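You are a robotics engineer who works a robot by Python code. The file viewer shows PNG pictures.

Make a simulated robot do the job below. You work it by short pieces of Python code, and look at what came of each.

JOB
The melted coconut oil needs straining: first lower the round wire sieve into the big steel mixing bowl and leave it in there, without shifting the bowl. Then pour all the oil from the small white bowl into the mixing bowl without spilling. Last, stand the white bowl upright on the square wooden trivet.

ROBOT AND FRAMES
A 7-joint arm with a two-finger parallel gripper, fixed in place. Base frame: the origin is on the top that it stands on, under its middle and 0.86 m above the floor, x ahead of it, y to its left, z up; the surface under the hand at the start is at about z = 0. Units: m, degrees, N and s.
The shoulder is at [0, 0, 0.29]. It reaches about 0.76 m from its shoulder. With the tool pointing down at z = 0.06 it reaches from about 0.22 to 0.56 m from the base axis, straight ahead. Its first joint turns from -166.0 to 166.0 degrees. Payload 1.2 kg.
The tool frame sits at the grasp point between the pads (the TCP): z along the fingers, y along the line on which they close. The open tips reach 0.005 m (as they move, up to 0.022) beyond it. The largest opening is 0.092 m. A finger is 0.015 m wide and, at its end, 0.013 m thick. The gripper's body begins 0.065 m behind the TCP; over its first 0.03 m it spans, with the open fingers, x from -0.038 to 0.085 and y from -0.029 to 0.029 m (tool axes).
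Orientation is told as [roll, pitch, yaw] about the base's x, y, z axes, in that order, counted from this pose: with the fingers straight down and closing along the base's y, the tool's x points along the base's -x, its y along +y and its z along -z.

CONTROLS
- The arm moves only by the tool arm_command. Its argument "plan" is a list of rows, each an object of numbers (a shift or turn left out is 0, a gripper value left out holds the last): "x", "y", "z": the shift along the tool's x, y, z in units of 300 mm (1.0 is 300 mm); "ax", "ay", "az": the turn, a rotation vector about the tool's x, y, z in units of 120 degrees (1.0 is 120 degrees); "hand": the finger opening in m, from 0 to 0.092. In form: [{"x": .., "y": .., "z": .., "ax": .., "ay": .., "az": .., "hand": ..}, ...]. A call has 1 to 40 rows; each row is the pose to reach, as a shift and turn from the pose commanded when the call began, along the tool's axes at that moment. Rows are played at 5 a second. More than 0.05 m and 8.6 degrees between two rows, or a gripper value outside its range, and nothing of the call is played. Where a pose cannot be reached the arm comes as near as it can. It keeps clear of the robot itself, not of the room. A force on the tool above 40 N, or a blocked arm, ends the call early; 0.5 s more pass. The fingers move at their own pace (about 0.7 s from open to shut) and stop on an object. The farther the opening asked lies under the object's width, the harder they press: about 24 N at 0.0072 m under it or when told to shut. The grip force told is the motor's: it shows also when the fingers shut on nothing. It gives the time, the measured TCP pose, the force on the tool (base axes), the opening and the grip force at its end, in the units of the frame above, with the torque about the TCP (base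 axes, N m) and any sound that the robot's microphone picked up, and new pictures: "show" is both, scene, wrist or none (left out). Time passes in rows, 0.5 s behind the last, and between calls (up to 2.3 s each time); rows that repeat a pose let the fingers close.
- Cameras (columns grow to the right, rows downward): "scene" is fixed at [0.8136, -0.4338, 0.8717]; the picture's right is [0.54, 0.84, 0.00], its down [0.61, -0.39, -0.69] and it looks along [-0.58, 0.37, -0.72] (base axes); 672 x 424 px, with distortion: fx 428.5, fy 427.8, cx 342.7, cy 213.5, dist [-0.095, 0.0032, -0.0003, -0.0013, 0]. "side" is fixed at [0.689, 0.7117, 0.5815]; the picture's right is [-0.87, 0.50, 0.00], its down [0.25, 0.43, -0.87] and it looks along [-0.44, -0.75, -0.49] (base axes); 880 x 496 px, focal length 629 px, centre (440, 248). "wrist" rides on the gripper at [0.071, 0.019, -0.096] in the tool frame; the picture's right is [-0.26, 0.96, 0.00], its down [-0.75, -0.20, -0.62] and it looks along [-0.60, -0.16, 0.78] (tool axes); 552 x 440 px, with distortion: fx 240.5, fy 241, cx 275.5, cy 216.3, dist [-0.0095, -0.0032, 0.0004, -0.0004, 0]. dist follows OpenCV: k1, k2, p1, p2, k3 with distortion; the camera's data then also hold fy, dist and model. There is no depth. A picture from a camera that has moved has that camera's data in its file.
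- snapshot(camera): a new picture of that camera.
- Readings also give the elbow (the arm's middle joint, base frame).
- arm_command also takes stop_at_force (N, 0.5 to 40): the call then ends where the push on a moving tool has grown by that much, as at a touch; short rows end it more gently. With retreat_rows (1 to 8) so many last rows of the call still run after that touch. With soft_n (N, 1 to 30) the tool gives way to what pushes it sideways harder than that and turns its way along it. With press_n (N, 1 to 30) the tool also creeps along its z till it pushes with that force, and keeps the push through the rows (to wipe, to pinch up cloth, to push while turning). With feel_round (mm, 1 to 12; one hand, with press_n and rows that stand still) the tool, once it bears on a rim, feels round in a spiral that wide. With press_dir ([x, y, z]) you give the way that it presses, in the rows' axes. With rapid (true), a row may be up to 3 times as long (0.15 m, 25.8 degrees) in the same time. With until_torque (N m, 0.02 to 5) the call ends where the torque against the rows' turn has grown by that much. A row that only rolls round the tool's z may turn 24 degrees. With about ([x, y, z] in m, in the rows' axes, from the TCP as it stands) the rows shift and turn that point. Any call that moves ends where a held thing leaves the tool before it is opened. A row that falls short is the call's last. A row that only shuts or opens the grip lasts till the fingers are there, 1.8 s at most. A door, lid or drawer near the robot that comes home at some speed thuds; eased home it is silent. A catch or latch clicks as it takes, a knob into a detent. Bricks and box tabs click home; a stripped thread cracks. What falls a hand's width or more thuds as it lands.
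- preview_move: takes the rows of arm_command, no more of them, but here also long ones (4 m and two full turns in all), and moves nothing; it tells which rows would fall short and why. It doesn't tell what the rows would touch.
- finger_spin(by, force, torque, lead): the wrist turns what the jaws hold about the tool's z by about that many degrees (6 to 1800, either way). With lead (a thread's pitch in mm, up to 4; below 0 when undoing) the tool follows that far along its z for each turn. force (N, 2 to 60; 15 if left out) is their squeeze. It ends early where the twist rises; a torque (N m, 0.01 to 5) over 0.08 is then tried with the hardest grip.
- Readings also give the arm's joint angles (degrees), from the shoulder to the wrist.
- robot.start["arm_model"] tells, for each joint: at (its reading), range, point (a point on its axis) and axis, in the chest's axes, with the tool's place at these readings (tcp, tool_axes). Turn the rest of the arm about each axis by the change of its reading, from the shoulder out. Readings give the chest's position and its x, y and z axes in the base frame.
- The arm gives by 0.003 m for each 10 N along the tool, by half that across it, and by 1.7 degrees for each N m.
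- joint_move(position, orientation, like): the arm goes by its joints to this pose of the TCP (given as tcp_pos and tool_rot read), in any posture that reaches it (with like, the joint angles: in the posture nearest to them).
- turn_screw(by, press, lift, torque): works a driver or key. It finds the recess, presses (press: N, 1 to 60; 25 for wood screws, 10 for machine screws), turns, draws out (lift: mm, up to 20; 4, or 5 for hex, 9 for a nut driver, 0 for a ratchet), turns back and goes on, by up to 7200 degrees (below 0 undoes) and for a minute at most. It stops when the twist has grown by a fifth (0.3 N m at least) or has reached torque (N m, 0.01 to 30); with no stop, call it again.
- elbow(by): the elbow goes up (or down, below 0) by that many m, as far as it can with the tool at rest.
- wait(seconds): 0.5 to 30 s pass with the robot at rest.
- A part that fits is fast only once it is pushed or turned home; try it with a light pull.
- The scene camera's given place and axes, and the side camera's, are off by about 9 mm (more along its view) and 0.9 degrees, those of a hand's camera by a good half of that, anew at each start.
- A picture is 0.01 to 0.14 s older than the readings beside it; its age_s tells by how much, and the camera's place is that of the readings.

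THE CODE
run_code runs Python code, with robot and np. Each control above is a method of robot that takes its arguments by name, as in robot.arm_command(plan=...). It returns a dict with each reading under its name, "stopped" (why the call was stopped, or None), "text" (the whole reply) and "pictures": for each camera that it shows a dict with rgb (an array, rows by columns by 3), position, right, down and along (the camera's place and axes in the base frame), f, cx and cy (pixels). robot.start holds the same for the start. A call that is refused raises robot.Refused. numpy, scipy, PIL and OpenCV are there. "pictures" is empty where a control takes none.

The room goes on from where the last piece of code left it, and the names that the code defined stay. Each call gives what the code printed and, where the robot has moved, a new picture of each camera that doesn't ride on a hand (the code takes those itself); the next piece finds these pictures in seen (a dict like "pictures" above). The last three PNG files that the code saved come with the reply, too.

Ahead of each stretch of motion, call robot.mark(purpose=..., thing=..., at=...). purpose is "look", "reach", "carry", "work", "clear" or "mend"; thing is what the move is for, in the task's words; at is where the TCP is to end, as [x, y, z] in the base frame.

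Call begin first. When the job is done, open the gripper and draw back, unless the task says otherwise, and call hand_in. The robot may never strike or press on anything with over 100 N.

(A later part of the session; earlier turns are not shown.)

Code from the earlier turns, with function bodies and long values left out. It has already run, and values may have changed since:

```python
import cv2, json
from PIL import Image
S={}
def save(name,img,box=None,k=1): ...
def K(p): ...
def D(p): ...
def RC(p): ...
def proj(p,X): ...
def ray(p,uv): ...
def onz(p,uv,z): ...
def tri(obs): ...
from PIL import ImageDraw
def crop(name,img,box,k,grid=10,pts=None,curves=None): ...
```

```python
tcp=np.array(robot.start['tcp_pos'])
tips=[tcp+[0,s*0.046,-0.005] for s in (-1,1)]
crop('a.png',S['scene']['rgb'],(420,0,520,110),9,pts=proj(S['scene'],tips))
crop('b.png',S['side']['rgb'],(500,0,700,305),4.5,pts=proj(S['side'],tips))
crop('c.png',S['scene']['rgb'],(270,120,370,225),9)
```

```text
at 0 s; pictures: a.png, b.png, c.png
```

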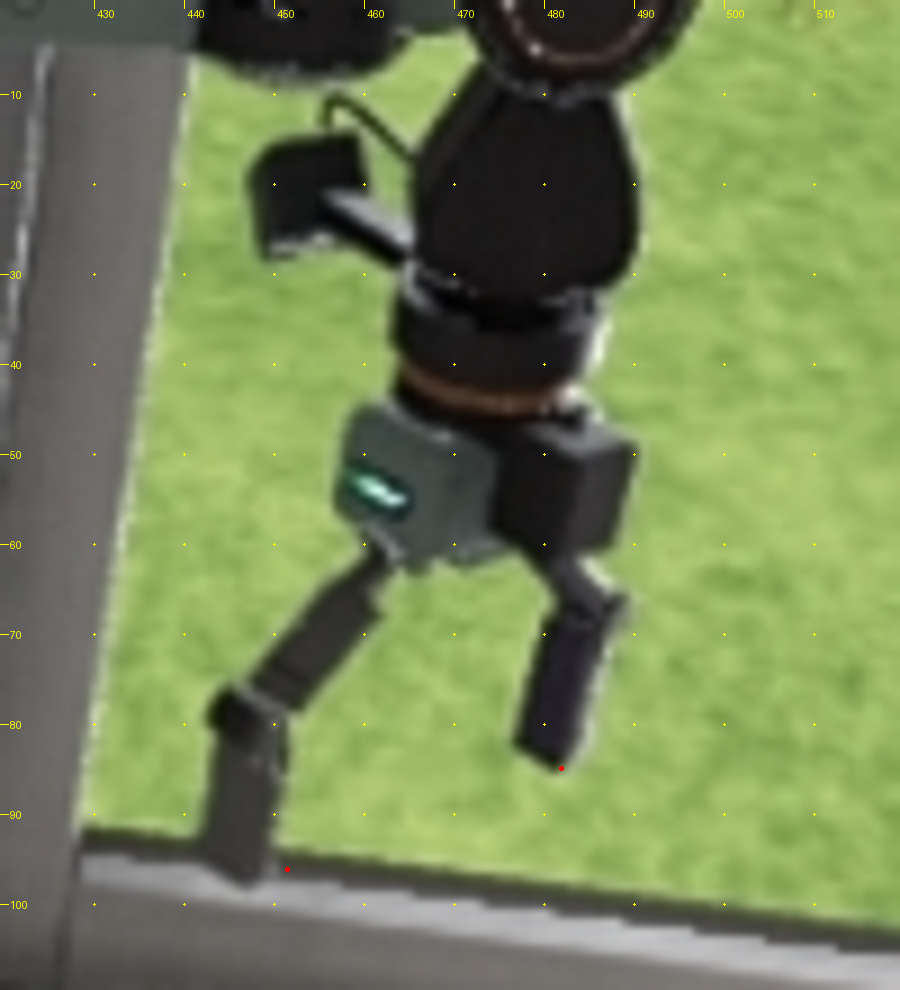

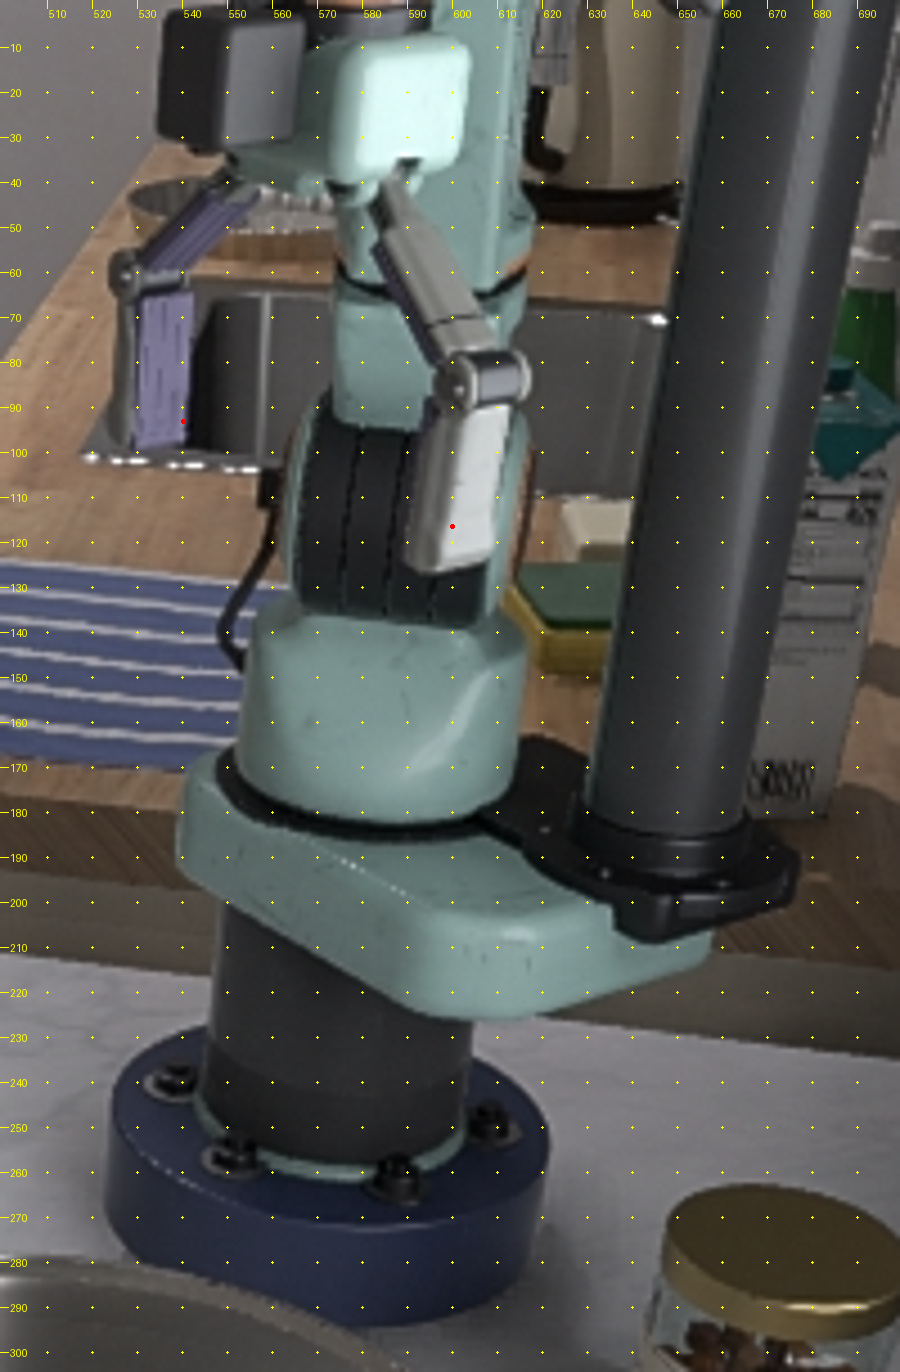

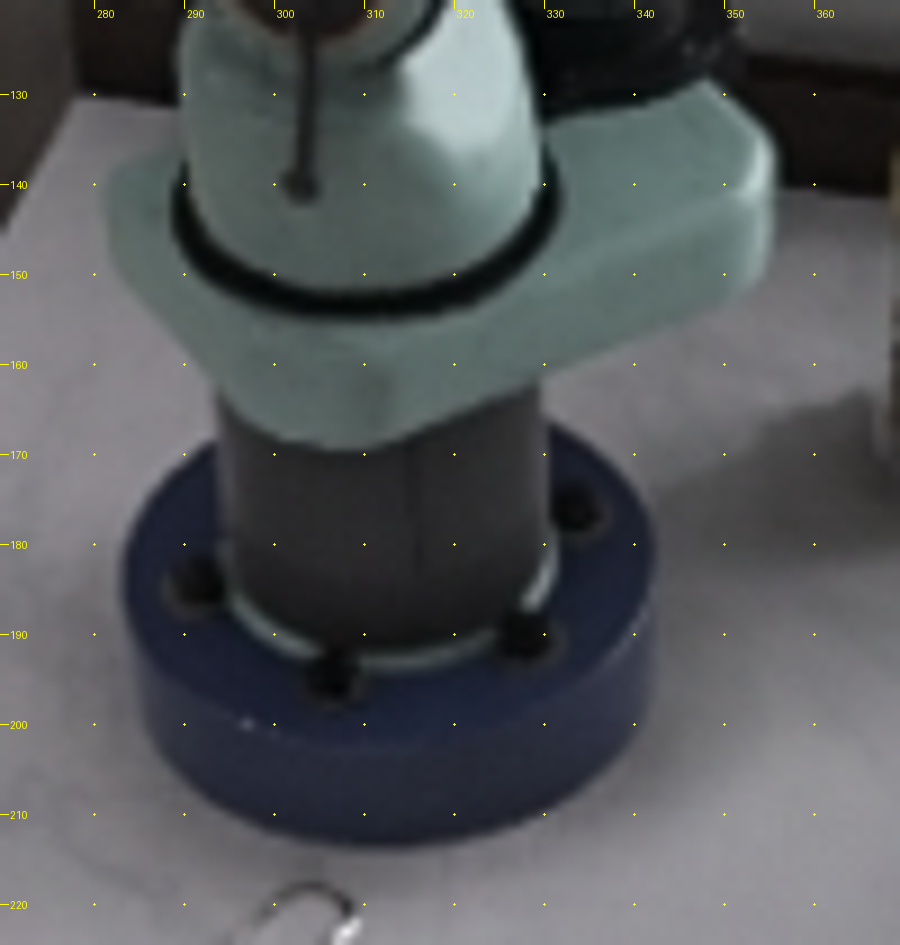

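```python
from scipy.optimize import least_squares
from scipy.spatial.transform import Rotation as Rot
def cv_(box,k,pts): return np.array(pts,float)/k+np.array(box)-0.5
def adj(p,c):
    q={k:v for k,v in p.items()}
    R=RC(p); 
    U,_,Vt=np.linalg.svd(R); R=U@Vt
    q['position']=np.array(p['position'])+c[:3]@R
    R2=Rot.from_rotvec(c[3:]).as_matrix()@R
    q['right'],q['down'],q['along']=R2
    return q
def circ(c,r,n=(0,0,1),N=240):
    n=np.array(n,float);n/=np.linalg.norm(n)
    a=np.cross([0,1,0],n);a/=np.linalg.norm(a);b=np.cross(n,a)
    t=np.linspace(0,2*np.pi,N+1)
    return np.array(c)+r*(np.outer(np.cos(t),a)+np.outer(np.sin(t),b))
def cdist(p,C,uv):
    P=proj(p,C);A=P[:-1];B=P[1:];E=B-A
    W=uv[:,None,:]-A[None]
    t=np.clip((W*E).sum(2)/(E*E).sum(1),0,1)
    dd=W-t[...,None]*E
    d=np.linalg.norm(dd,axis=2);i=d.argmin(1);j=np.arange(len(uv))
    s=np.sign(E[i,0]*W[j,i,1]-E[i,1]*W[j,i,0])
    return d[j,i]*s
CO={
'steel':{'scene':cv_((390,125),7,[(97,450),(105,400),(140,342),(200,297),(300,262),(400,253),(500,262),(600,292),(700,348),(780,425),(826,540),(815,625),(770,685),(700,724),(600,753),(500,755),(400,737),(300,702),(200,643),(130,565)]),
 'side':cv_((390,265),5.5,[(72,410),(90,330),(150,240),(250,160),(400,98),(580,75),(700,78),(850,103),(1000,157),(1150,250),(1250,370),(1281,480),(1255,600),(1180,693),(1050,772),(900,819),(780,831),(600,825),(450,785),(300,722),(170,620),(95,510)]),
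 'wrist':cv_((185,0),5,[(55,530),(75,400),(130,283),(220,175),(350,97),(500,71),(600,81),(700,117),(800,192),(880,300),(925,410),(937,520),(915,660),(860,780),(770,885),(650,957),(500,984),(400,974),(280,925),(180,845),(100,727),(65,620)])},
'sbot':{'wrist':cv_((185,0),5,[(335,500),(355,420),(420,358),(490,345),(570,372),(625,440),(637,510),(615,595),(555,650),(490,665),(420,652),(360,600)]),
 'scene':cv_((390,125),7,[(265,655),(320,620),(380,608),(450,618),(510,655),(545,720)]),
 'side':cv_((390,265),5.5,[(420,750),(460,682),(640,653),(750,678),(830,735),(862,795)])},
'white':{'scene':cv_((335,255),7,[(103,235),(115,180),(160,122),(220,93),(285,84),(350,96),(410,128),(460,182),(478,250),(460,320),(410,372),(350,397),(285,402),(220,392),(160,358),(118,300)]),
 'side':cv_((150,250),5.5,[(884,190),(905,140),(960,100),(1040,72),(1120,66),(1200,78),(1270,112),(1299,165),(1275,220),(1210,263),(1140,287),(1060,295),(980,287),(915,255)]),
 'wrist':cv_((115,150),8,[(90,280),(105,220),(150,175),(200,153),(260,147),(330,158),(400,188),(470,240),(525,305),(552,380),(535,455),(480,505),(400,522),(320,512),(240,480),(165,425),(110,350)])},
'oil':{'scene':cv_((335,255),7,[(143,300),(165,240),(215,203),(275,191),(340,202),(395,245),(416,310),(408,350)]),
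 'side':cv_((150,250),5.5,[(960,272),(1010,232),(1070,212),(1130,207),(1190,218),(1235,243)]),
 'wrist':cv_((115,150),8,[(207,220),(220,280),(270,340),(340,385),(420,400),(490,385),(527,345),(222,168)])},
'sieve':{'scene':cv_((190,205),9,[(101,680),(115,595),(165,515),(250,448),(370,397),(500,378),(600,388),(660,405),(760,465),(805,535),(819,620),(795,720),(730,800),(620,873),(500,908),(400,913),(300,902),(220,875),(155,828),(112,755)]),
 'side':cv_((330,160),8,[(85,240),(105,180),(170,133),(260,103),(350,92),(450,91),(540,100),(640,128),(740,178),(795,235),(806,285),(780,345),(720,390),(620,417),(530,428),(420,423),(300,405),(200,370),(120,312)]),
 'wrist':cv_((0,35),7,[(0,570),(50,598),(105,645),(160,710),(215,795),(248,880),(256,950),(243,1020),(200,1072),(130,1098),(50,1104)])},
'bb':{'scene':cv_((270,120),9,[(140,720),(175,775),(250,823),(380,849),(500,833),(590,790),(645,725)]),
 'side':cv_((500,0),4.5,[(106,1205),(130,1248),(180,1280),(300,1322),(370,1327),(450,1312),(510,1278),(532,1240)])},
'bt':{'scene':cv_((270,120),9,[(123,580),(140,515),(215,443),(555,420),(620,470),(655,550)]),
 'side':cv_((500,0),4.5,[(110,1105),(135,1058),(205,1025),(475,1057),(525,1095),(549,1150)])},
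}
def one(box,k,p): return cv_(box,k,[p])[0]
PO={
'tA':{'scene':one((335,255),7,(648,459)),'side':one((150,250),5.5,(832,567)),'wrist':one((115,150),8,(765,475))},
'tB':{'scene':one((335,255),7,(1090,424)),'side':one((150,250),5.5,(733,990)),'wrist':one((115,150),8,(1225,550))},
'tC':{'scene':one((335,255),7,(1231,852)),'side':one((150,250),5.5,(60,992)),'wrist':one((115,150),8,(1141,855))},
'tD':{'scene':one((335,255),7,(745,903)),'side':one((150,250),5.5,(262,574)),'wrist':one((115,150),8,(738,792))},
'tip':{'scene':one((190,205),9,(1058,128)),'side':one((330,160),8,(1243,627)),'wrist':one((0,35),7,(305,118))},
'k1':{'scene':one((190,205),9,(815,375)),'side':one((330,160),8,(810,443)),'wrist':one((0,35),7,(118,518))},
'k2':{'scene':one((190,205),9,(757,349)),'side':one((330,160),8,(858,423)),'wrist':one((0,35),7,(40,458))},
'r1':{'scene':one((190,205),9,(762,466)),'side':one((330,160),8,(675,402)),'wrist':one((0,35),7,(103,645))},
'r2':{'scene':one((190,205),9,(655,403)),'side':one((330,160),8,(772,358))},
'm1':{'scene':one((390,125),7,(1228,549)),'wrist':one((185,0),5,(1337,724))},
'm2':{'scene':one((390,125),7,(1240,579)),'wrist':one((185,0),5,(1302,759))},
}
cams=['scene','side','wrist']
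pn=list(PO)
x0=np.r_[np.zeros(18), [0.29,0.23,0.11,0.13],[0.004,0.055],[0.38,-0.06,0.06,0.055],[0.02,0.04],[0.25,-0.28,0.07,0.085,0,0],[0.08,0.04], np.concatenate([tri([(S[c],PO[n][c]) for c in PO[n]])[0] for n in pn])]
def res(x,verbose=False):
    C={c:adj(S[c],x[6*i:6*i+6]) for i,c in enumerate(cams)}
    r=[]
    for i,s in enumerate([1,1,0.6]):
        r+=list(x[6*i:6*i+3]/(np.array([.005,.005,.008])*s))+list(x[6*i+3:6*i+6]/(np.radians(.55)*s))
    st=x[18:22];sb=x[22:24];w=x[24:28];o=x[28:30];sv=x[30:36];b=x[36:38]
    cs={'steel':circ(st[:3],st[3]),'sbot':circ([st[0],st[1],sb[0]],sb[1]),'white':circ(w[:3],w[3]),'oil':circ([w[0],w[1],o[0]],o[1]),'sieve':circ(sv[:3],sv[3],[sv[4],sv[5],1]),'bb':circ([0,0,0],b[0]),'bt':circ([0,0,b[1]],b[0])}
    for n in CO:
        for c in CO[n]:
            d=cdist(C[c],cs[n],CO[n][c]); r+=list(d/0.6)
            if verbose: print(n,c,np.round(np.sqrt((d**2).mean()),2),end='; ')
    for j,n in enumerate(pn):
        X=x[38+3*j:41+3*j]
        for c in PO[n]:
            d=proj(C[c],X)[0]-PO[n][c]; r+=list(d/0.6)
        if verbose: print('\n',n,X.round(4),[np.round(proj(C[c],X)[0]-PO[n][c],1) for c in PO[n]],end='')
    d1=proj(C['side'],tips[0])[0]-one((500,0),4.5,(160,445)); d2=proj(C['scene'],tips[1])[0]-one((420,0),9,(535,757))
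    d3=proj(C['wrist'],[tips[0]+[-.0075,0,0],tips[0]+[.0075,0,0],tips[1]+[-.0075,0,0]])-np.array([one((115,150),8,(590,592)),one((115,150),8,(692,748)),one((185,0),5,(915,915))])
    if verbose: print('\nfingers',d1,d2,d3)
    r+=list(d1/1.5)+list(d2/1.2)+list(d3.ravel()/3)+[(sb[0]-0.003)/0.003]
    return np.array(r)
sol=least_squares(res,x0,x_scale=0.01,loss='soft_l1')
x=sol.x;res(x,True)
np.set_printoptions(suppress=True,precision=4,linewidth=150)
for i,c in enumerate(cams): print(c,x[6*i:6*i+3],np.degrees(x[6*i+3:6*i+6]))
print('steel',x[18:24],'white',x[24:30],'sieve',x[30:36],'base',x[36:38])
CAL={c:x[6*i:6*i+6].copy() for i,c in enumerate(cams)}
```

```text
steel scene 0.33; steel side 0.45; steel wrist 0.49; sbot wrist 0.42; sbot scene 0.35; sbot side 1.34; white scene 0.36; white side 0.47; white wrist 0.31; oil scene 0.32; oil side 0.37; oil wrist 0.4; sieve scene 0.26; sieve side 0.24; sieve wrist 0.5; bb scene 0.37; bb side 0.45; bt scene 0.27; bt side 0.18; 
 tA [ 5.01e-01 -1.00e-04  8.20e-03] [array([-0.3, -0.1]), array([0.1, 0.2]), array([0.1, 0.6])]
 tB [0.5702 0.1303 0.0071] [array([-0.4, -0.6]), array([-0.1,  0.3]), array([-0.2,  0.3])]
 tC [0.7006 0.0585 0.0096] [array([0.4, 0.3]), array([ 0.3, -0. ]), array([-0.1,  0.1])]
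 tD [ 0.6302 -0.0712  0.0084] [array([0.1, 0.5]), array([ 0.4, -0.1]), array([0.3, 0.2])]
 tip [ 0.1242 -0.0904  0.0529] [array([-0.5,  0.2]), array([ 0.3, -0.5]), array([0.4, 0.1])]
 k1 [ 0.1773 -0.1929  0.0653] [array([-0.1, -0.2]), array([0. , 0.2]), array([-0. ,  0.2])]
 k2 [ 0.1607 -0.2007  0.0634] [array([0.4, 0.1]), array([-0.3,  0.1]), array([-0.2, -0.2])]
 r1 [ 0.1995 -0.2192  0.0698] [array([-0.1, -0.6]), array([-0.4,  0.4]), array([-0.1, -0. ])]
 r2 [ 0.1651 -0.2335  0.0676] [array([-0. , -0.1]), array([-0.1,  0.1])]
 m1 [0.4544 0.5359 0.0511] [array([ 0., -0.]), array([-0., -0.])]
 m2 [0.4672 0.526  0.05  ] [array([-0.2,  0.1]), array([0.1, 0.1])]
fingers [0.29725339 0.47929882] [-0.12960457  0.03519304] [[ 1.16369982 -0.31645953]
 [ 1.1209559  -0.76250783]
 [-2.20267976  0.44386685]]
scene [ 0.0029 -0.0004  0.0213] [-0.2284 -0.5301 -0.2568]
side [ 0.0021 -0.0049 -0.0056] [ 0.0525 -0.2483  0.2213]
wrist [-0.0009 -0.0059  0.0008] [ 0.4991  0.0191 -0.4815]
steel [ 0.3091  0.237   0.1227  0.1302 -0.0014  0.0576] white [ 0.3954 -0.0685  0.0584  0.0594  0.0182  0.0452] sieve [ 0.2136 -0.3078  0.0778  0.0885 -0.067   0.0899] base [0.0843 0.042 ]
at 0 s; pictures: none, as the robot has not moved
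```

```python
C0={c:adj(S[c],CAL[c]) for c in cams}
ST=x[18:22].copy();WB=x[24:28].copy();SV=x[30:36].copy()
PT={n:x[38+3*j:41+3*j].copy() for j,n in enumerate(pn)}
def T2(a,b): 
    X,e=tri([(C0['scene'],a),(C0['side'],b)]);return X.round(4),e
print('ear',T2((202.5,306.5),(345,171.5)))
print('plate corner',T2((353,139),(615,206)))
print('jar1',T2((382,139),(675,275)))
print('jar2',T2((416.5,140.5),(702,325)))
print('jar3',T2((455.5,142),(697,362)))
print('feed tube',tri([(C0['side'],(286,400)),(C0['wrist'],(517,369))]))
print('fp corners',onz(C0['scene'],[(564,228),(577,293),(643,301)],0))
print('cup',tri([(C0['scene'],(528.5,200)),(C0['wrist'],(413.5,119.5))]))
print('cam vis',ray(C0['scene'],(453.5,21)), [ (z,onz(C0['scene'],(453.5,21),z)-tcp) for z in (0.49,0.5,0.52,0.55)])
# silhouettes -> profile: for each silhouette ray, min radial distance as function of height
def sil_fit(center,n,sil,prof,p0):
    n=np.array(n,float);n/=np.linalg.norm(n)
    def rs(p):
        r,z=prof(p); out=[]
        for c,uv in sil.items():
            for d in ray(C0[c],uv):
                o=C0[c]['position']-center
                t=(z-o@n)/(d@n); X=o+t[:,None]*d; rr=np.linalg.norm(X-np.outer(X@n,n),axis=1)
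                out.append((rr-r).min())
        return np.array(out)*1000
    s=least_squares(rs,p0,x_scale=0.01);return s.x,s.fun.round(1)
t_=np.linspace(0,np.pi/2,200)
svsil={'scene':cv_((190,205),9,[(290,940),(370,982),(460,997),(560,980),(660,930),(725,860)]),'side':cv_((330,160),8,[(125,370),(160,460),(220,540),(320,598),(430,614),(560,598),(650,552),(710,485)]),'wrist':cv_((0,35),7,[(0,497),(100,537),(200,612),(280,710),(320,820),(305,910)])}
nS=np.array([SV[4],SV[5],1]);nS/=np.linalg.norm(nS)
print('sieve',sil_fit(SV[:3],nS,svsil,lambda p:(p[0]*np.cos(t_)**(2/p[2]),-p[1]*np.sin(t_)**(2/p[2])),[.087,.078,2]))
stsil={'scene':cv_((390,125),7,[(135,620),(190,715),(290,795),(380,830),(470,841),(570,825),(660,770)]),'side':cv_((390,265),5.5,[(175,690),(230,800),(350,910),(520,990),(690,1015),(860,990),(1010,915),(1120,800)])}
print('steel',sil_fit(ST[:3],[0,0,1],stsil,lambda p:(0.056+(p[0]-0.056)*np.cos(t_)**(2/p[1]),-0.1227*np.sin(t_)**(2/p[1])),[.123,2]))
wsil={'scene':cv_((335,255),7,[(160,388),(220,428),(285,441),(350,427),(410,385)]),'side':cv_((150,250),5.5,[(893,265),(915,320),(960,370),(1030,403),(1095,412),(1170,397),(1235,355),(1278,290),(1293,230)]),'wrist':cv_((115,150),8,[(200,140),(260,118),(330,110),(400,122),(470,158),(525,215),(555,285),(560,340)])}
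print('white',sil_fit(WB[:3],[0,0,1],wsil,lambda p:(p[1]+(0.0594-p[1])*np.cos(t_)**(2/p[0]),-0.0584*np.sin(t_)**(2/p[0])),[2,0.025]))
zz=np.linspace(0,0.05,100)
print('white poly',sil_fit(WB[:3],[0,0,1],wsil,lambda p:(0.0594-p[0]*zz-p[1]*zz**3/0.05**2,-zz),[.15,0.2]))
```

```text
ear (array([ 0.2547, -0.411 ,  0.0888]), [array([0.1, 0.2]), array([ 0.1, -0.1])])
plate corner (array([0.0332, 0.1104, 0.1738]), [array([-0.3, -1.6]), array([-1.9,  2.2])])
jar1 (array([0.0146, 0.2269, 0.1122]), [array([-0.1, -0.3]), array([-0.4,  0.5])])
jar2 (array([0.0636, 0.3181, 0.1012]), [array([-0.1, -0.2]), array([-0.4,  0.4])])
jar3 (array([0.1553, 0.3827, 0.1263]), [array([0.1, 0.3]), array([ 0.5, -0.6])])
feed tube (array([0.637 , 0.4816, 0.3735]), [array([1.1, 1. ]), array([-0.2,  0.4])])
fp corners [[0.4938 0.51   0.    ]
 [0.6488 0.3588 0.    ]
 [0.7616 0.4813 0.    ]]
cup (array([0.3876, 0.4622, 0.0462]), [array([ 0.2, -0.1]), array([-0.2, -0.1])])
cam vis [[-0.6307  0.6906 -0.354 ]] [(0.49, array([[-0.1138,  0.0562,  0.0914]])), (0.5, array([[-0.096 ,  0.0367,  0.1014]])), (0.52, array([[-0.0603, -0.0024,  0.1214]])), (0.55, array([[-0.0069, -0.0609,  0.1514]]))]
sieve (array([0.0793, 0.0849, 2.6916]), array([-1.6, -0.2,  0.8,  0.5,  0.7, -0.2,  0.8, -0. ,  1.1,  1.7, -0.9, -1. , -0.7, -0.9,  0.1,  1.1, -0.4, -1.1, -0.1,  0.2]))
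steel (array([0.1307, 1.4153]), array([ 0.8,  2. , -1.3, -2.2, -0.5,  1.3, -3. , -1.8,  2.8,  1.7, -1.4, -1.5,  0.9,  2. , -1.1]))
white (array([1.8654, 0.028 ]), array([ 0.6,  0.6,  0.4, -0.4, -1.4,  0.2,  1.5,  1. , -0.5, -0.1, -0.1, -0.2, -0.3, -1.3, -0.1,  0. ,  0.3,  0.3,  0. , -0.2, -0.6, -1. ]))
white poly (array([0.1014, 0.2151]), array([ 0.7,  0.5,  0.4, -0.4, -1.2,  0.7,  1.5,  0.8, -0.7,  0.6,  0. , -0.6, -0.2, -0.8,  0.3,  0.1,  0.2,  0.1, -0.3, -0.4, -0.6, -0.7]))
at 0 s; pictures: none, as the robot has not moved
```

```python
def env(center,n,sil,z):
    n=np.array(n,float);n/=np.linalg.norm(n); out={}
    for c,uv in sil.items():
        A=[]
        for d in ray(C0[c],uv):
            o=C0[c]['position']-center
            t=(z-o@n)/(d@n); X=o+t[:,None]*d; A.append(np.linalg.norm(X-np.outer(X@n,n),axis=1))
        out[c]=np.min(A,0)
    return out
z=-np.arange(0,0.09,0.008);print(z)
for c,v in env(SV[:3],nS,svsil,z).items(): print(c,v)
z=-np.arange(0,0.125,0.01);print(z)
for c,v in env(ST[:3],[0,0,1],stsil,z).items(): print(c,v)
z=-np.arange(0,0.06,0.005);print(z)
for c,v in env(WB[:3],[0,0,1],wsil,z).items(): print(c,v)
# handle wires on the sieve plane
def onplane(p,uv,c,n):
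    d=ray(p,uv);t=((c-p['position'])@n)/(d@n);return p['position']+d*t[:,None]
h=PT['tip']-SV[:3];h-=nS*(h@nS);print('len',np.linalg.norm(h));h/=np.linalg.norm(h);w_=np.cross(nS,h)
print(h,w_,nS)
for c,uv in {'scene':cv_((190,205),9,[(655,403),(757,349),(850,272),(915,215),(1000,135),(1035,120),(1072,150),(1020,205),(950,262),(870,328),(815,375),(762,466),(150,830),(103,880),(130,928),(175,935),(235,900)]),'wrist':cv_((0,35),7,[(40,458),(115,315),(180,185),(232,108),(305,118),(347,190),(300,260),(220,372),(118,518),(103,645)]),'side':cv_((330,160),8,[(772,358),(858,423),(1000,483),(1150,552),(1235,590),(1243,627),(1185,632),(1100,582),(930,503),(810,443),(675,402)])}.items():
    X=onplane(C0[c],uv,SV[:3],nS)-SV[:3]
    print(c);print(np.c_[X@h,X@w_].T*1000)
```

```text
[-0.    -0.008 -0.016 -0.024 -0.032 -0.04  -0.048 -0.056 -0.064 -0.072 -0.08  -0.088]
scene [0.0986 0.0935 0.0885 0.0837 0.0792 0.0749 0.0709 0.0673 0.0633 0.0573 0.0513 0.0453]
side [0.1031 0.0941 0.0866 0.0811 0.0779 0.0764 0.0716 0.069  0.0622 0.0532 0.0406 0.0275]
wrist [0.1    0.0945 0.0892 0.0843 0.0799 0.076  0.0727 0.0685 0.0617 0.0548 0.0481 0.0414]
[-0.   -0.01 -0.02 -0.03 -0.04 -0.05 -0.06 -0.07 -0.08 -0.09 -0.1  -0.11 -0.12]
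scene [0.1422 0.1353 0.1288 0.1227 0.1172 0.1122 0.1079 0.1043 0.0995 0.0909 0.082  0.0731 0.0643]
side [0.1408 0.134  0.1279 0.1224 0.1178 0.1139 0.1111 0.1068 0.1007 0.0919 0.0828 0.0737 0.0646]
[-0.    -0.005 -0.01  -0.015 -0.02  -0.025 -0.03  -0.035 -0.04  -0.045 -0.05  -0.055]
scene [0.0641 0.062  0.06   0.058  0.0562 0.0544 0.0528 0.0513 0.0494 0.047  0.0445 0.0416]
side [0.065  0.0615 0.0587 0.0569 0.056  0.0561 0.054  0.052  0.0509 0.0469 0.0429 0.0373]
wrist [0.0632 0.0613 0.0596 0.0579 0.0562 0.0548 0.0536 0.0516 0.0496 0.0466 0.0433 0.0398]
len 0.2364159696330295
[-0.3779  0.9195 -0.108 ] [-0.9234 -0.3828 -0.0274] [-0.0666  0.0894  0.9938]
scene
[[  87.3684  118.8014  156.7259  185.2782  225.9743  237.1257  233.2458  206.1175  176.2789  143.1369  120.6086   86.9394  -89.5391 -106.2671
  -111.9286 -107.0433  -91.7459]
 [  16.0383    8.2293    8.0451    8.7573   11.2155    7.3632   -9.0528  -11.8381  -11.1155  -10.5299  -10.539   -21.5449   14.2856   11.8798
    -3.5601  -13.278   -16.8168]]
wrist
[[120.9838 165.4595 202.6015 225.6781 235.7113 229.2651 207.9328 171.369  120.795   86.9836]
 [  7.4494   9.5148  11.8111  11.3373   0.6669 -11.4879 -11.4834 -10.7205  -9.8638 -20.409 ]]
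side
[[ 88.0394 121.4736 161.0932 203.1918 226.155  236.4906 228.742  203.1128 155.6589 119.8005  86.3418]
 [ 16.5875   7.1004   9.708   10.2993  11.0291  -1.0239 -12.6306  -9.2687 -10.0127  -8.9832 -17.73  ]]
at 0 s; pictures: none, as the robot has not moved
```

```python
from scipy.spatial.transform import Slerp, RotationSpline
from scipy.interpolate import CubicSpline, PchipInterpolator
R0=np.diag([-1.,1,-1])
def rpy2R(r): return Rot.from_euler('xyz',r,degrees=True).as_matrix()@R0
def R2rpy(R): return Rot.from_matrix(R@R0.T).as_euler('xyz',degrees=True)
def Rax(a,deg): a=np.array(a,float);return Rot.from_rotvec(a/np.linalg.norm(a)*np.radians(deg)).as_matrix()
CMD={'p':np.array(robot.start['tcp_pos'],float),'R':rpy2R([0,0,0])}
def rows_of(poses):
    out=[]
    for q in poses:
        p,R=q[0],q[1]
        d=CMD['R'].T@(np.array(p)-CMD['p'])/0.3
        a=np.degrees(Rot.from_matrix(CMD['R'].T@R).as_rotvec())/120
        r=dict(x=float(d[0]),y=float(d[1]),z=float(d[2]),ax=float(a[0]),ay=float(a[1]),az=float(a[2]))
        if len(q)>2 and q[2] is not None: r['hand']=float(q[2])
        out.append(r)
    return out
def play(poses,**kw):
    r=robot.arm_command(plan=rows_of(poses),**kw)
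    if r['stopped'] is None: CMD['p']=np.array(poses[-1][0],float);CMD['R']=poses[-1][1].copy()
    else: CMD['p']=np.array(r['tcp_pos'],float);CMD['R']=rpy2R(r['tool_rot'])
    print(r['text']);print('stopped',r['stopped'],'cmd',CMD['p'].round(4),R2rpy(CMD['R']).round(1))
    return r
AM=robot.start['arm_model']
def fk(q):
    R=np.eye(3);t=np.zeros(3);P=[]
    for i in range(7):
        p=np.array(AM['point'][i]);Ri=Rax(AM['axis'][i],q[i]-AM['at'][i])
        P.append(R@p+t+[0,0,.29])
        t=R@(p-Ri@p)+t;R=R@Ri
    return R@np.array(AM['tcp'])+t+[0,0,.29],R@np.array(AM['tool_axes']).T,np.array(P)
LO,HI=np.array(AM['range']).T
def ik(p,R,q0):
    def f(q):
        a,B,_=fk(q)
        return np.r_[(a-p)*1000,np.degrees(Rot.from_matrix(B@R.T).as_rotvec())*3,(q-q0)*0.005,((q-(LO+HI)/2)/(HI-LO)*2)**3*0.5]
    s=least_squares(f,np.clip(q0,LO+.1,HI-.1),bounds=(LO,HI));return s.x,np.linalg.norm(s.fun[:6])
def steps(poses):
    P=[(CMD['p'],CMD['R'])]+[(q[0],q[1]) for q in poses]
    d=[np.linalg.norm(b[0]-a[0]) for a,b in zip(P,P[1:])];a=[np.degrees(Rot.from_matrix(a[1].T@b[1]).magnitude()) for a,b in zip(P,P[1:])]
    return len(poses),round(max(d),4),round(max(a),2)
sg=0.145
pg=SV[:3]+h*sg-0.0007*w_
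yaw_s=np.degrees(np.arctan2(h[1],h[0]))-180
Rg=rpy2R([0,0,yaw_s])
Haz=188;Hd=np.array([np.cos(np.radians(Haz)),np.sin(np.radians(Haz)),0])
th=19
pp=np.r_[ST[:2],0.086]+Hd*(0.011+sg*np.cos(np.radians(th)))+[0,0,sg*np.sin(np.radians(th))]
Rp=rpy2R([0,th+6.2,Haz-180])
print(pg,yaw_s,pp,Rp[:,0])
def bowl_grasp(gaz,lean=9):
    g=np.array([np.cos(np.radians(gaz)),np.sin(np.radians(gaz)),0])
    z=-np.cos(np.radians(lean))*np.array([0,0,1.])-np.sin(np.radians(lean))*g
    xx=np.cross(g,[0,0,1.]); y=np.cross(z,xx)
    return g*0.0575+[0,0,-0.002],np.c_[xx,y,z]
q=np.array(AM['at'])
seq=[('mid',np.array([0.3,0,0.3]),rpy2R([0,0,-35])),('pre',pg+[0,0,.09],Rg),('g',pg,Rg),('lift',pg+[0,0,.15],Rg),('mid',np.array([0.27,0,0.26]),rpy2R([0,12,-30])),('over',pp+[0,0,.14],Rp),('put',pp,Rp),('up',pp+[0.03,0,.1],Rp)]
for n,p,R in seq:
    q,e=ik(p,R,q);print(n,q.round(0),round(e,2))
qq=q.copy()
for gaz,daz,off in [(170,-70,120),(170,-90,120),(170,-50,120),(170,-70,100),(170,-110,120)]:
    print('case',gaz,daz,off)
    o,Rb=bowl_grasp(gaz);q,e=ik(WB[:3]+o,Rb,qq);print(' g',R2rpy(Rb).round(0),q.round(0),round(e,2))
    Y=Rax([0,0,1],daz-(gaz+off));d=np.array([np.cos(np.radians(daz)),np.sin(np.radians(daz)),0])
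    for ph,zl in [(0,.21),(45,.14),(80,.13),(110,.14)]:
        Tl=Rax(np.cross([0,0,1],d),ph);lip=np.r_[0.30,0.237,zl]-d*0.015
        p=lip+Tl@(Y@o-d*0.0594);R=Tl@Y@Rb
        q,e=ik(p,R,q);print(' ',ph,p.round(3),q.round(0),round(e,2),'wrist',fk(q)[2][5].round(3),'elbow',fk(q)[2][3].round(3))
o,Rb=bowl_grasp(180);q,e=ik(np.array([0.6005,0.0294,0.0665])+o,Rb,qq);print('trivet',q.round(0),e)
print(robot.preview_move(plan=rows_of([(p,R) for n,p,R in seq]))['text'])
```

```text
[ 0.1595 -0.1742  0.0621] -67.65623349477288 [0.1624 0.2164 0.1332] [-0.896  -0.1259  0.4258]
mid [-21.   2. -22. 112.  -2.  66.  36.] 0.0
pre [ 10.  13. -43. 141. -10.  29.  21.] 0.0
g [ 20.  36. -35. 142. -20.   7.  21.] 0.0
lift [ 16.  -1. -31. 136.   1.  44.  20.] 0.0
mid [ -2.   7.  -9. 116. -15.  67.  36.] 0.0
over [-17.  15.  25. 109. -33.  76.  65.] 0.0
put [-30.  31.  13. 119. -12.  51.  42.] 0.0
up [-22.  22.  18. 108. -21.  72.  51.] 0.0
case 170 -70 120
 g [   9.    0. -100.] [  6.  39.  -5. 124.  -3.   8.  91.] 0.0
  0 [0.218 0.317 0.208] [-38.  27.  34. 104.  35.  46. 142.] 0.0 wrist [0.188 0.322 0.402] elbow [0.111 0.109 0.536]
  45 [0.226 0.294 0.201] [  6.  26.  43. 127. -20.  14. 143.] 0.0 wrist [0.244 0.166 0.349] elbow [0.148 0.005 0.541]
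  80 [0.242 0.25  0.216] [ 30.  52.  45. 130. -43.  17. 121.] 0.0 wrist [0.281 0.065 0.265] elbow [ 0.219 -0.104  0.452]
  110 [0.258 0.207 0.224] [ 43.  82.  47. 122. -51.  33. 116.] 0.0 wrist [0.297 0.023 0.172] elbow [ 0.228 -0.18   0.31 ]
case 170 -90 120
 g [   9.    0. -100.] [  6.  39.  -5. 124.  -3.   8.  91.] 0.0
  0 [0.25  0.34  0.208] [-42.  36.  32.  88.  47.  51. 149.] 0.0 wrist [0.224 0.355 0.402] elbow [0.133 0.14  0.509]
  45 [0.25  0.316 0.201] [ 10.  31.  61. 128.   2.   1. 161.] 0.0 wrist [0.224 0.19  0.349] elbow [ 0.165 -0.003  0.53 ]
  80 [0.25  0.269 0.216] [ 36.  58.  58. 142. -30. -14. 120.] 0.0 wrist [0.224 0.081 0.265] elbow [ 0.222 -0.128  0.43 ]
  110 [0.25  0.224 0.224] [ 45.  86.  45. 138. -49.   8.  95.] 0.0 wrist [0.224 0.037 0.172] elbow [ 0.219 -0.192  0.287]
case 170 -50 120
 g [   9.    0. -100.] [  6.  39.  -5. 124.  -3.   8.  91.] 0.0
  0 [0.196 0.284 0.208] [-36.  17.  31. 117.  22.  41. 130.] 0.0 wrist [0.165 0.279 0.402] elbow [0.081 0.078 0.559]
  45 [0.211 0.265 0.201] [  6.  27.  36. 123. -30.  31. 127.] 0.0 wrist [0.272 0.152 0.349] elbow [0.156 0.003 0.536]
  80 [0.241 0.23  0.216] [ 29.  58.  46. 114. -44.  44. 124.] 0.0 wrist [0.342 0.069 0.265] elbow [ 0.236 -0.105  0.426]
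  110 [0.27  0.195 0.224] [ 40.  92.  60. 102. -46.  61. 133.] 0.0 wrist [0.37  0.034 0.172] elbow [ 0.238 -0.167  0.265]
case 170 -70 100
 g [   9.    0. -100.] [  6.  39.  -5. 124.  -3.   8.  91.] 0.0
  0 [0.218 0.297 0.208] [-37.  21.  29. 111.  24.  42. 126.] 0.0 wrist [0.188 0.292 0.402] elbow [0.095 0.089 0.551]
  45 [0.224 0.279 0.188] [ -0.  25.  29. 132. -30.   9. 118.] 0.0 wrist [0.242 0.144 0.328] elbow [0.147 0.015 0.541]
  80 [0.237 0.245 0.198] [ 26.  55.  35. 131. -50.  15.  95.] 0.0 wrist [0.273 0.056 0.237] elbow [ 0.232 -0.096  0.438]
  110 [0.249 0.211 0.206] [ 40.  85.  42. 122. -55.  33.  92.] 0.0 wrist [0.284 0.028 0.145] elbow [ 0.235 -0.172  0.291]
case 170 -110 120
 g [   9.    0. -100.] [  6.  39.  -5. 124.  -3.   8.  91.] 0.0
  0 [0.288 0.351 0.208] [-46.  44.  25.  71.  56.  59. 154.] 0.0 wrist [0.269 0.374 0.402] elbow [0.144 0.169 0.479]
  45 [0.28  0.328 0.201] [ 10.  68.  99. 124.  64. -13. 172.] 0.02 wrist [0.212 0.219 0.349] elbow [ 0.268 -0.015  0.403]
  80 [0.264 0.284 0.216] [ 33.  76.  77. 147.   0. -48. 131.] 4.9 wrist [0.181 0.118 0.265] elbow [ 0.254 -0.128  0.353]
  110 [0.249 0.242 0.224] [ 54. 118.  54. 147. -34. -16.  66.] 3.97 wrist [0.164 0.075 0.168] elbow [ 0.164 -0.187  0.138]
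trivet [-1. 65.  6. 60.  8. 46. 87.] 0.0010016649824323026
every row is in reach
at 0 s; pictures: scene, side
```

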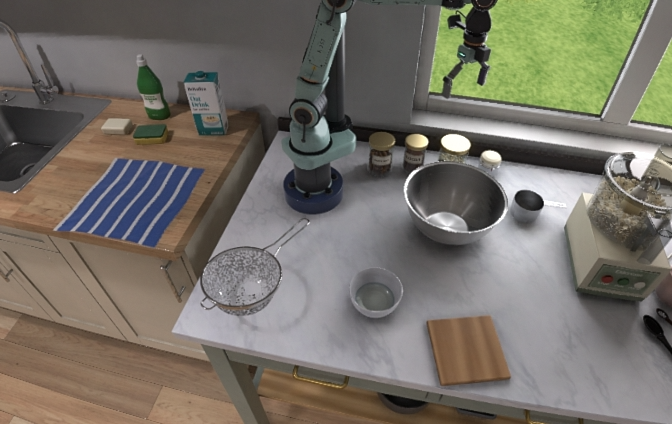

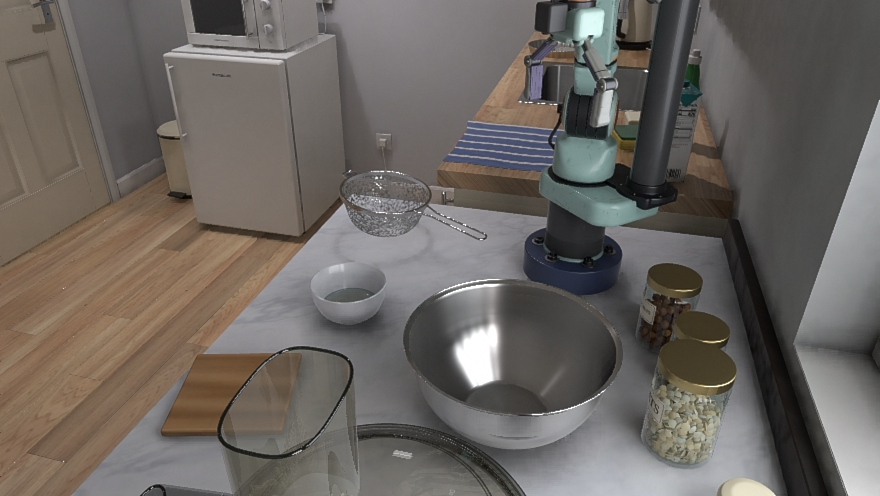

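```python
def sprof(n,a=0.3):
    t=np.linspace(0,1,2001);v=np.ones_like(t)
    v=np.where(t<a,np.sin(t/a*np.pi/2)**2,v);v=np.where(t>1-a,np.sin((1-t)/a*np.pi/2)**2,v)+0.03
    s=np.cumsum(v);s=(s-s[0])/(s[-1]-s[0])
    return np.interp(np.arange(1,n+1)/n,t,s)
def path(way,v=0.04,w=6.5,hand=None,a=0.3,start=None,n=None):
    way=[start or (CMD['p'],CMD['R'])]+list(way)
    P=np.array([q[0] for q in way],float);Rs=[q[1] for q in way]
    rv=np.array([Rot.from_matrix(R@Rs[0].T).as_rotvec() for R in Rs])
    seg=np.hypot(np.linalg.norm(np.diff(P,axis=0),axis=1)/v,np.degrees(np.linalg.norm(np.diff(rv,axis=0),axis=1))/w)
    u=np.r_[0,np.cumsum(seg)]
    f=PchipInterpolator(u,np.c_[P,rv])
    uu=np.linspace(0,u[-1],1500);F=f(uu)
    ds=np.maximum(np.linalg.norm(np.diff(F[:,:3],axis=0),axis=1)/v,np.degrees(np.linalg.norm(np.diff(F[:,3:],axis=0),axis=1))/w)
    s=np.r_[0,np.cumsum(ds)]
    n=n or int(np.ceil(s[-1]/(1-a)))
    sp=sprof(n,a);G=f(np.interp(sp*s[-1],s,uu))
    return [(g[:3],Rot.from_rotvec(g[3:]).as_matrix()@Rs[0],(hand(t) if callable(hand) else hand)) for g,t in zip(G,sp)]
Rg=rpy2R([0,4,yaw_s])
pre=pg-Rg[:,2]*0.06
ps=path([(np.array([0.28,0.02,0.32]),rpy2R([0,2,-35])),(pg-Rg[:,2]*0.13+[0.02,0.01,0],rpy2R([0,4,yaw_s+3])),(pre,Rg)],v=0.046,hand=lambda t:0.055 if t>0.5 else 0.092)
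print(steps(ps));pv=robot.preview_move(plan=rows_of(ps))['text'];print(pv)
if 'every row' in pv:
    robot.mark(purpose='reach',thing='round wire sieve',at=pg.round(4).tolist())
    r=play(ps,show='wrist')
    W1=r['pictures']['wrist'];W1c=adj(W1,CAL['wrist'])
    outline=[PT[n] for n in ['r1','k1','tip','k2','r2']]
    crop('a.png',W1['rgb'],(0,0,552,440),2.5,grid=50,pts=proj(W1c,outline+[pg]),curves=[proj(W1c,circ(SV[:3],SV[3],nS))])
```

```text
(19, np.float64(0.0432), np.float64(6.11))
every row is in reach
clock: 4.2
tcp_pos: [0.1604, -0.1783, 0.1223]
tool_rot: [0.0, 4.0, -67.4]
contact_force: [0.7, -0.7, -0.4]
moment: [-0.01, 0.0, -0.02]
gripper_width: 0.0545
finger_force: 0.0
joint angles: [15.2, 23.8, -42.4, 138.6, -18.6, 26.3, 19.7]
elbow: [0.1264, -0.054, 0.5476]
joints allow a turn about the tool's z of: [150.0, -190.0]
chest position: [0.0004, -0.0001, 0.2901]
chest axes: [[1.0, 0.0, 0.0], [0.0, 1.0, 0.0], [0.0, 0.0, 1.0]]
stopped None cmd [ 0.1611 -0.1781  0.122 ] [ -0.    4.  -67.7]
at 4 s; pictures: scene, side, a.png
```

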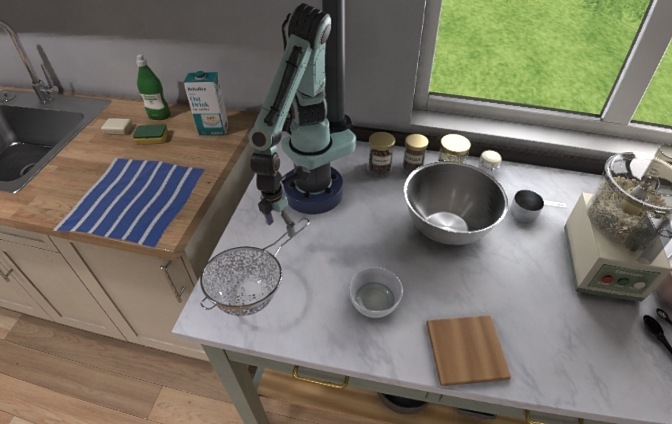

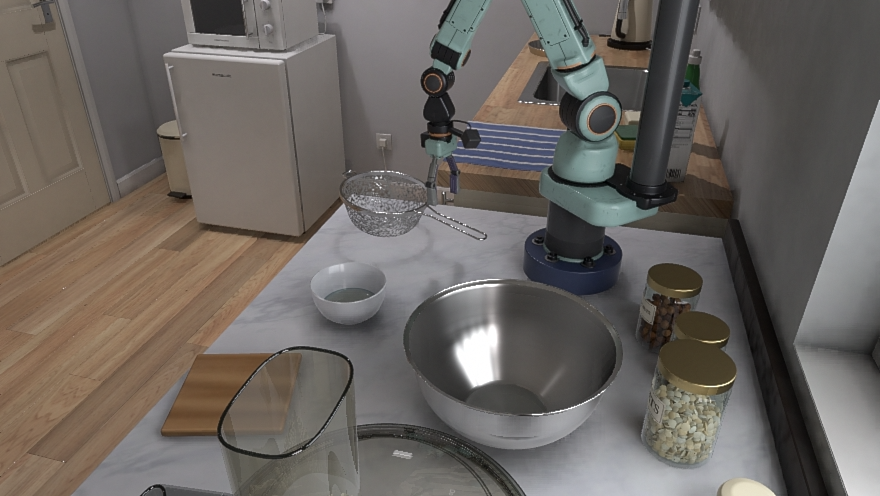

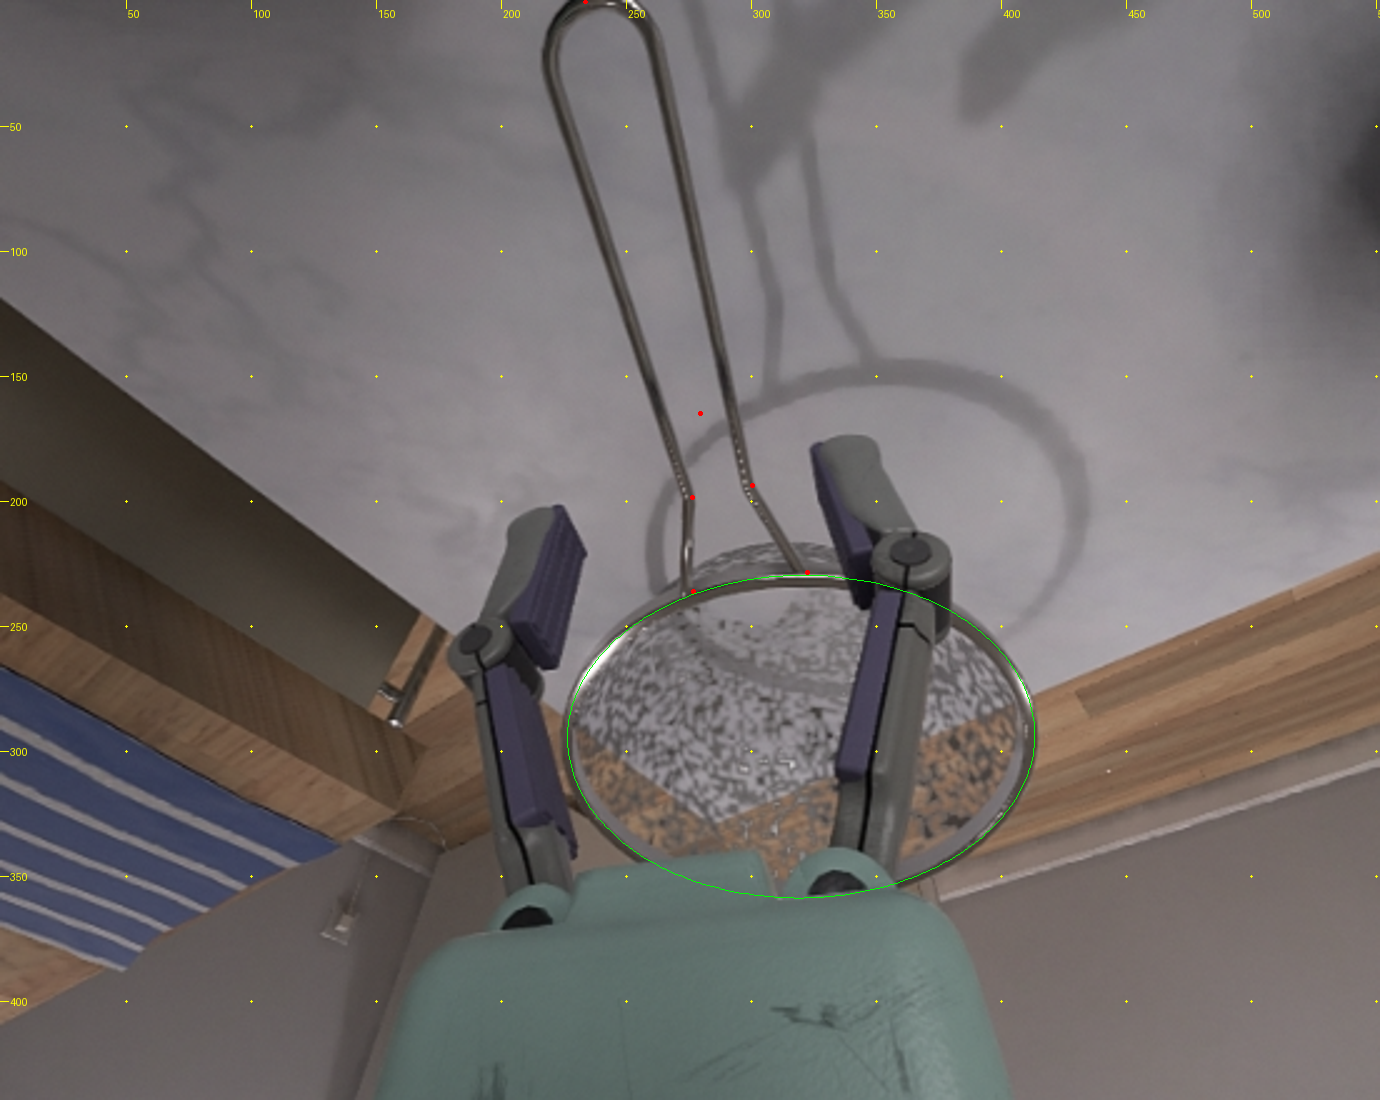

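```python
pg2=pg-Rg[:,1]*0.0007-Rg[:,2]*0.003
ps=path([(pg2,Rg)],v=0.018,a=0.4)+[(pg2,Rg,0.0)]
ps=ps[:-1]+[(pg2,Rg,0.055),(pg2,Rg,0.0)]
print(steps(ps))
r=play(ps,show='wrist')
W2=r['pictures']['wrist'];W2c=adj(W2,CAL['wrist'])
G1=(np.array(r['tcp_pos']),rpy2R(r['tool_rot']))
crop('a.png',W2['rgb'],(0,0,552,440),2,grid=50,pts=proj(W2c,outline+[pg]),curves=[proj(W2c,circ(SV[:3],SV[3],nS))])
```

```text
(8, np.float64(0.0154), np.float64(0.0))
clock: 6.8
tcp_pos: [0.16, -0.1744, 0.0655]
tool_rot: [-0.1, 4.2, -67.6]
contact_force: [-0.8, 0.7, 0.7]
mean force: [-0.21, 0.17, 0.18]
moment: [0.02, -0.02, 0.0]
gripper_width: 0.0256
finger_force: 23.7
joint angles: [19.8, 37.1, -37.8, 139.2, -23.4, 13.1, 20.2]
elbow: [0.1775, -0.0827, 0.5072]
joints allow a turn about the tool's z of: [150.0, -190.0]
chest position: [0.0004, -0.0001, 0.2901]
chest axes: [[1.0, 0.0, 0.0], [0.0, 1.0, 0.0], [0.0, 0.0, 1.0]]
stopped None cmd [ 0.1589 -0.1747  0.0651] [  0.    4.  -67.7]
at 7 s; pictures: scene, side, a.png
```

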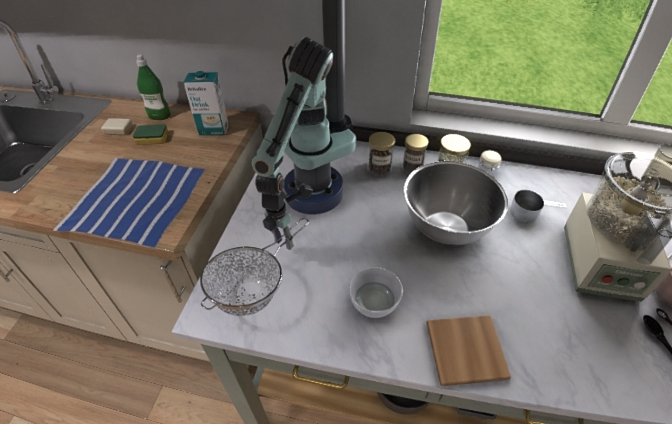

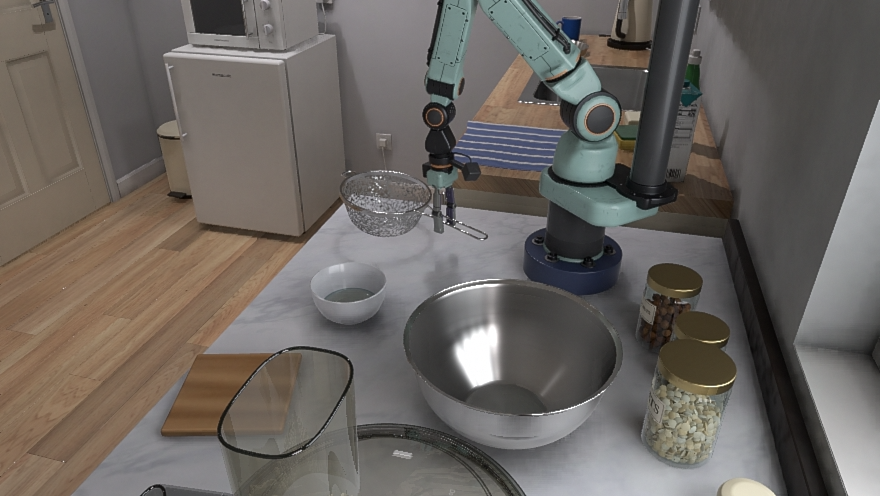

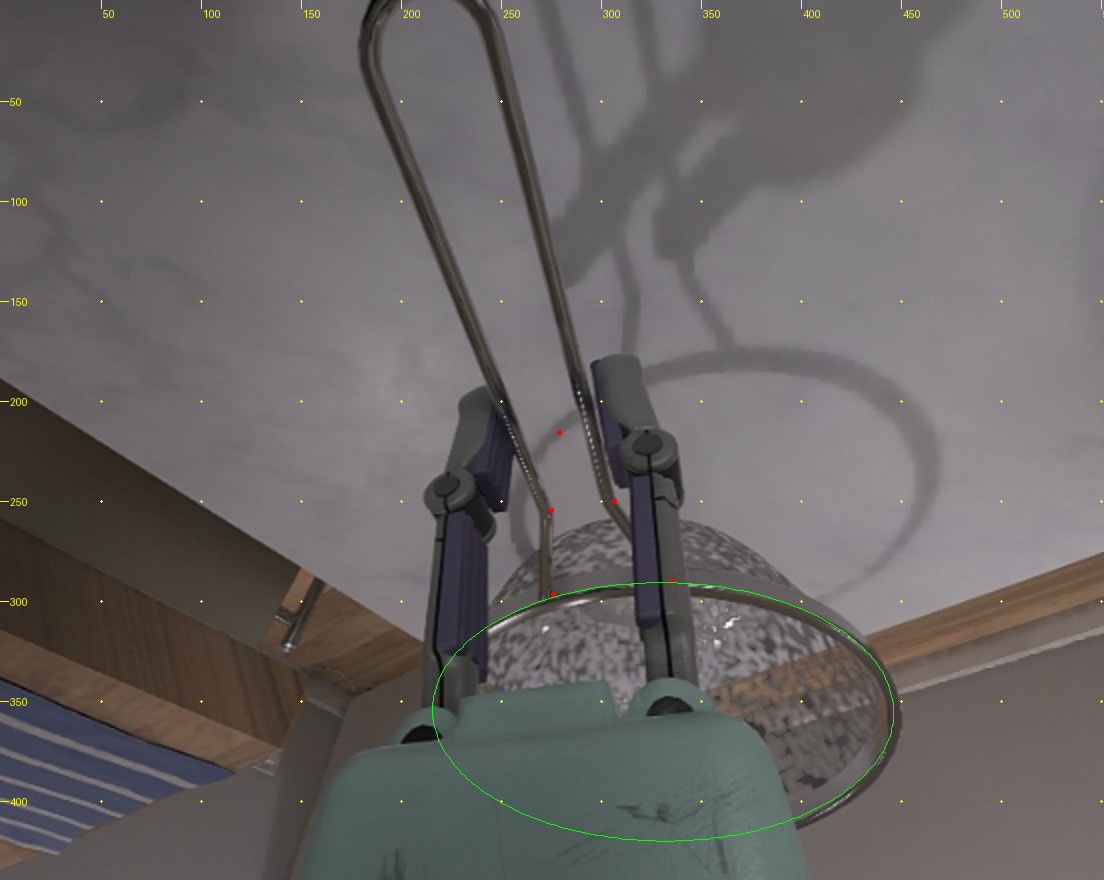

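```python
robot.mark(purpose='carry',thing='round wire sieve',at=pp.round(4).tolist())
ps=path([(pg2+[0.003,0,0.04],Rg),(pg2+[0.022,0.012,0.11],rpy2R([0,9,yaw_s+3]))],v=0.022,a=0.4)
print(steps(ps))
r=play(ps,show='wrist')
def pose(r): return np.array(r['tcp_pos']),rpy2R(r['tool_rot'])
def carry(X,G,N): return (np.atleast_2d(X)-G[0])@G[1]@N[1].T+N[0]
W3=r['pictures']['wrist'];W3c=adj(W3,CAL['wrist']);N3=pose(r)
crop('a.png',W3['rgb'],(0,0,552,440),2,grid=50,pts=proj(W3c,carry(outline,G1,N3)),curves=[proj(W3c,carry(circ(SV[:3],SV[3],nS),G1,N3))])
for c,nm,bx,k in [('scene','b.png',(170,160,330,300),7),('side','c.png',(310,90,500,210),7)]:
    p=robot.snapshot(camera=c)['pictures'][c]
    crop(nm,p['rgb'],bx,k,pts=proj(C0[c],carry(outline,G1,N3)),curves=[proj(C0[c],carry(circ(SV[:3],SV[3],nS),G1,N3))])
```

```text
(9, np.float64(0.0207), np.float64(1.83))
clock: 9.2
tcp_pos: [0.1801, -0.1627, 0.1746]
tool_rot: [0.1, 9.3, -64.7]
contact_force: [0.5, -0.2, -1.3]
moment: [0.13, 0.05, -0.03]
gripper_width: 0.0253
finger_force: 24.1
joint angles: [11.2, 14.9, -40.5, 131.8, -16.7, 44.7, 24.1]
elbow: [0.0882, -0.0391, 0.5654]
joints allow a turn about the tool's z of: [140.0, -190.0]
chest position: [0.0004, -0.0001, 0.2901]
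chest axes: [[1.0, 0.0, 0.0], [0.0, 1.0, 0.0], [0.0, 0.0, 1.0]]
stopped None cmd [ 0.1809 -0.1627  0.1751] [  0.    9.  -64.7]
at 9 s; pictures: scene, side, a.png, b.png, c.png
```

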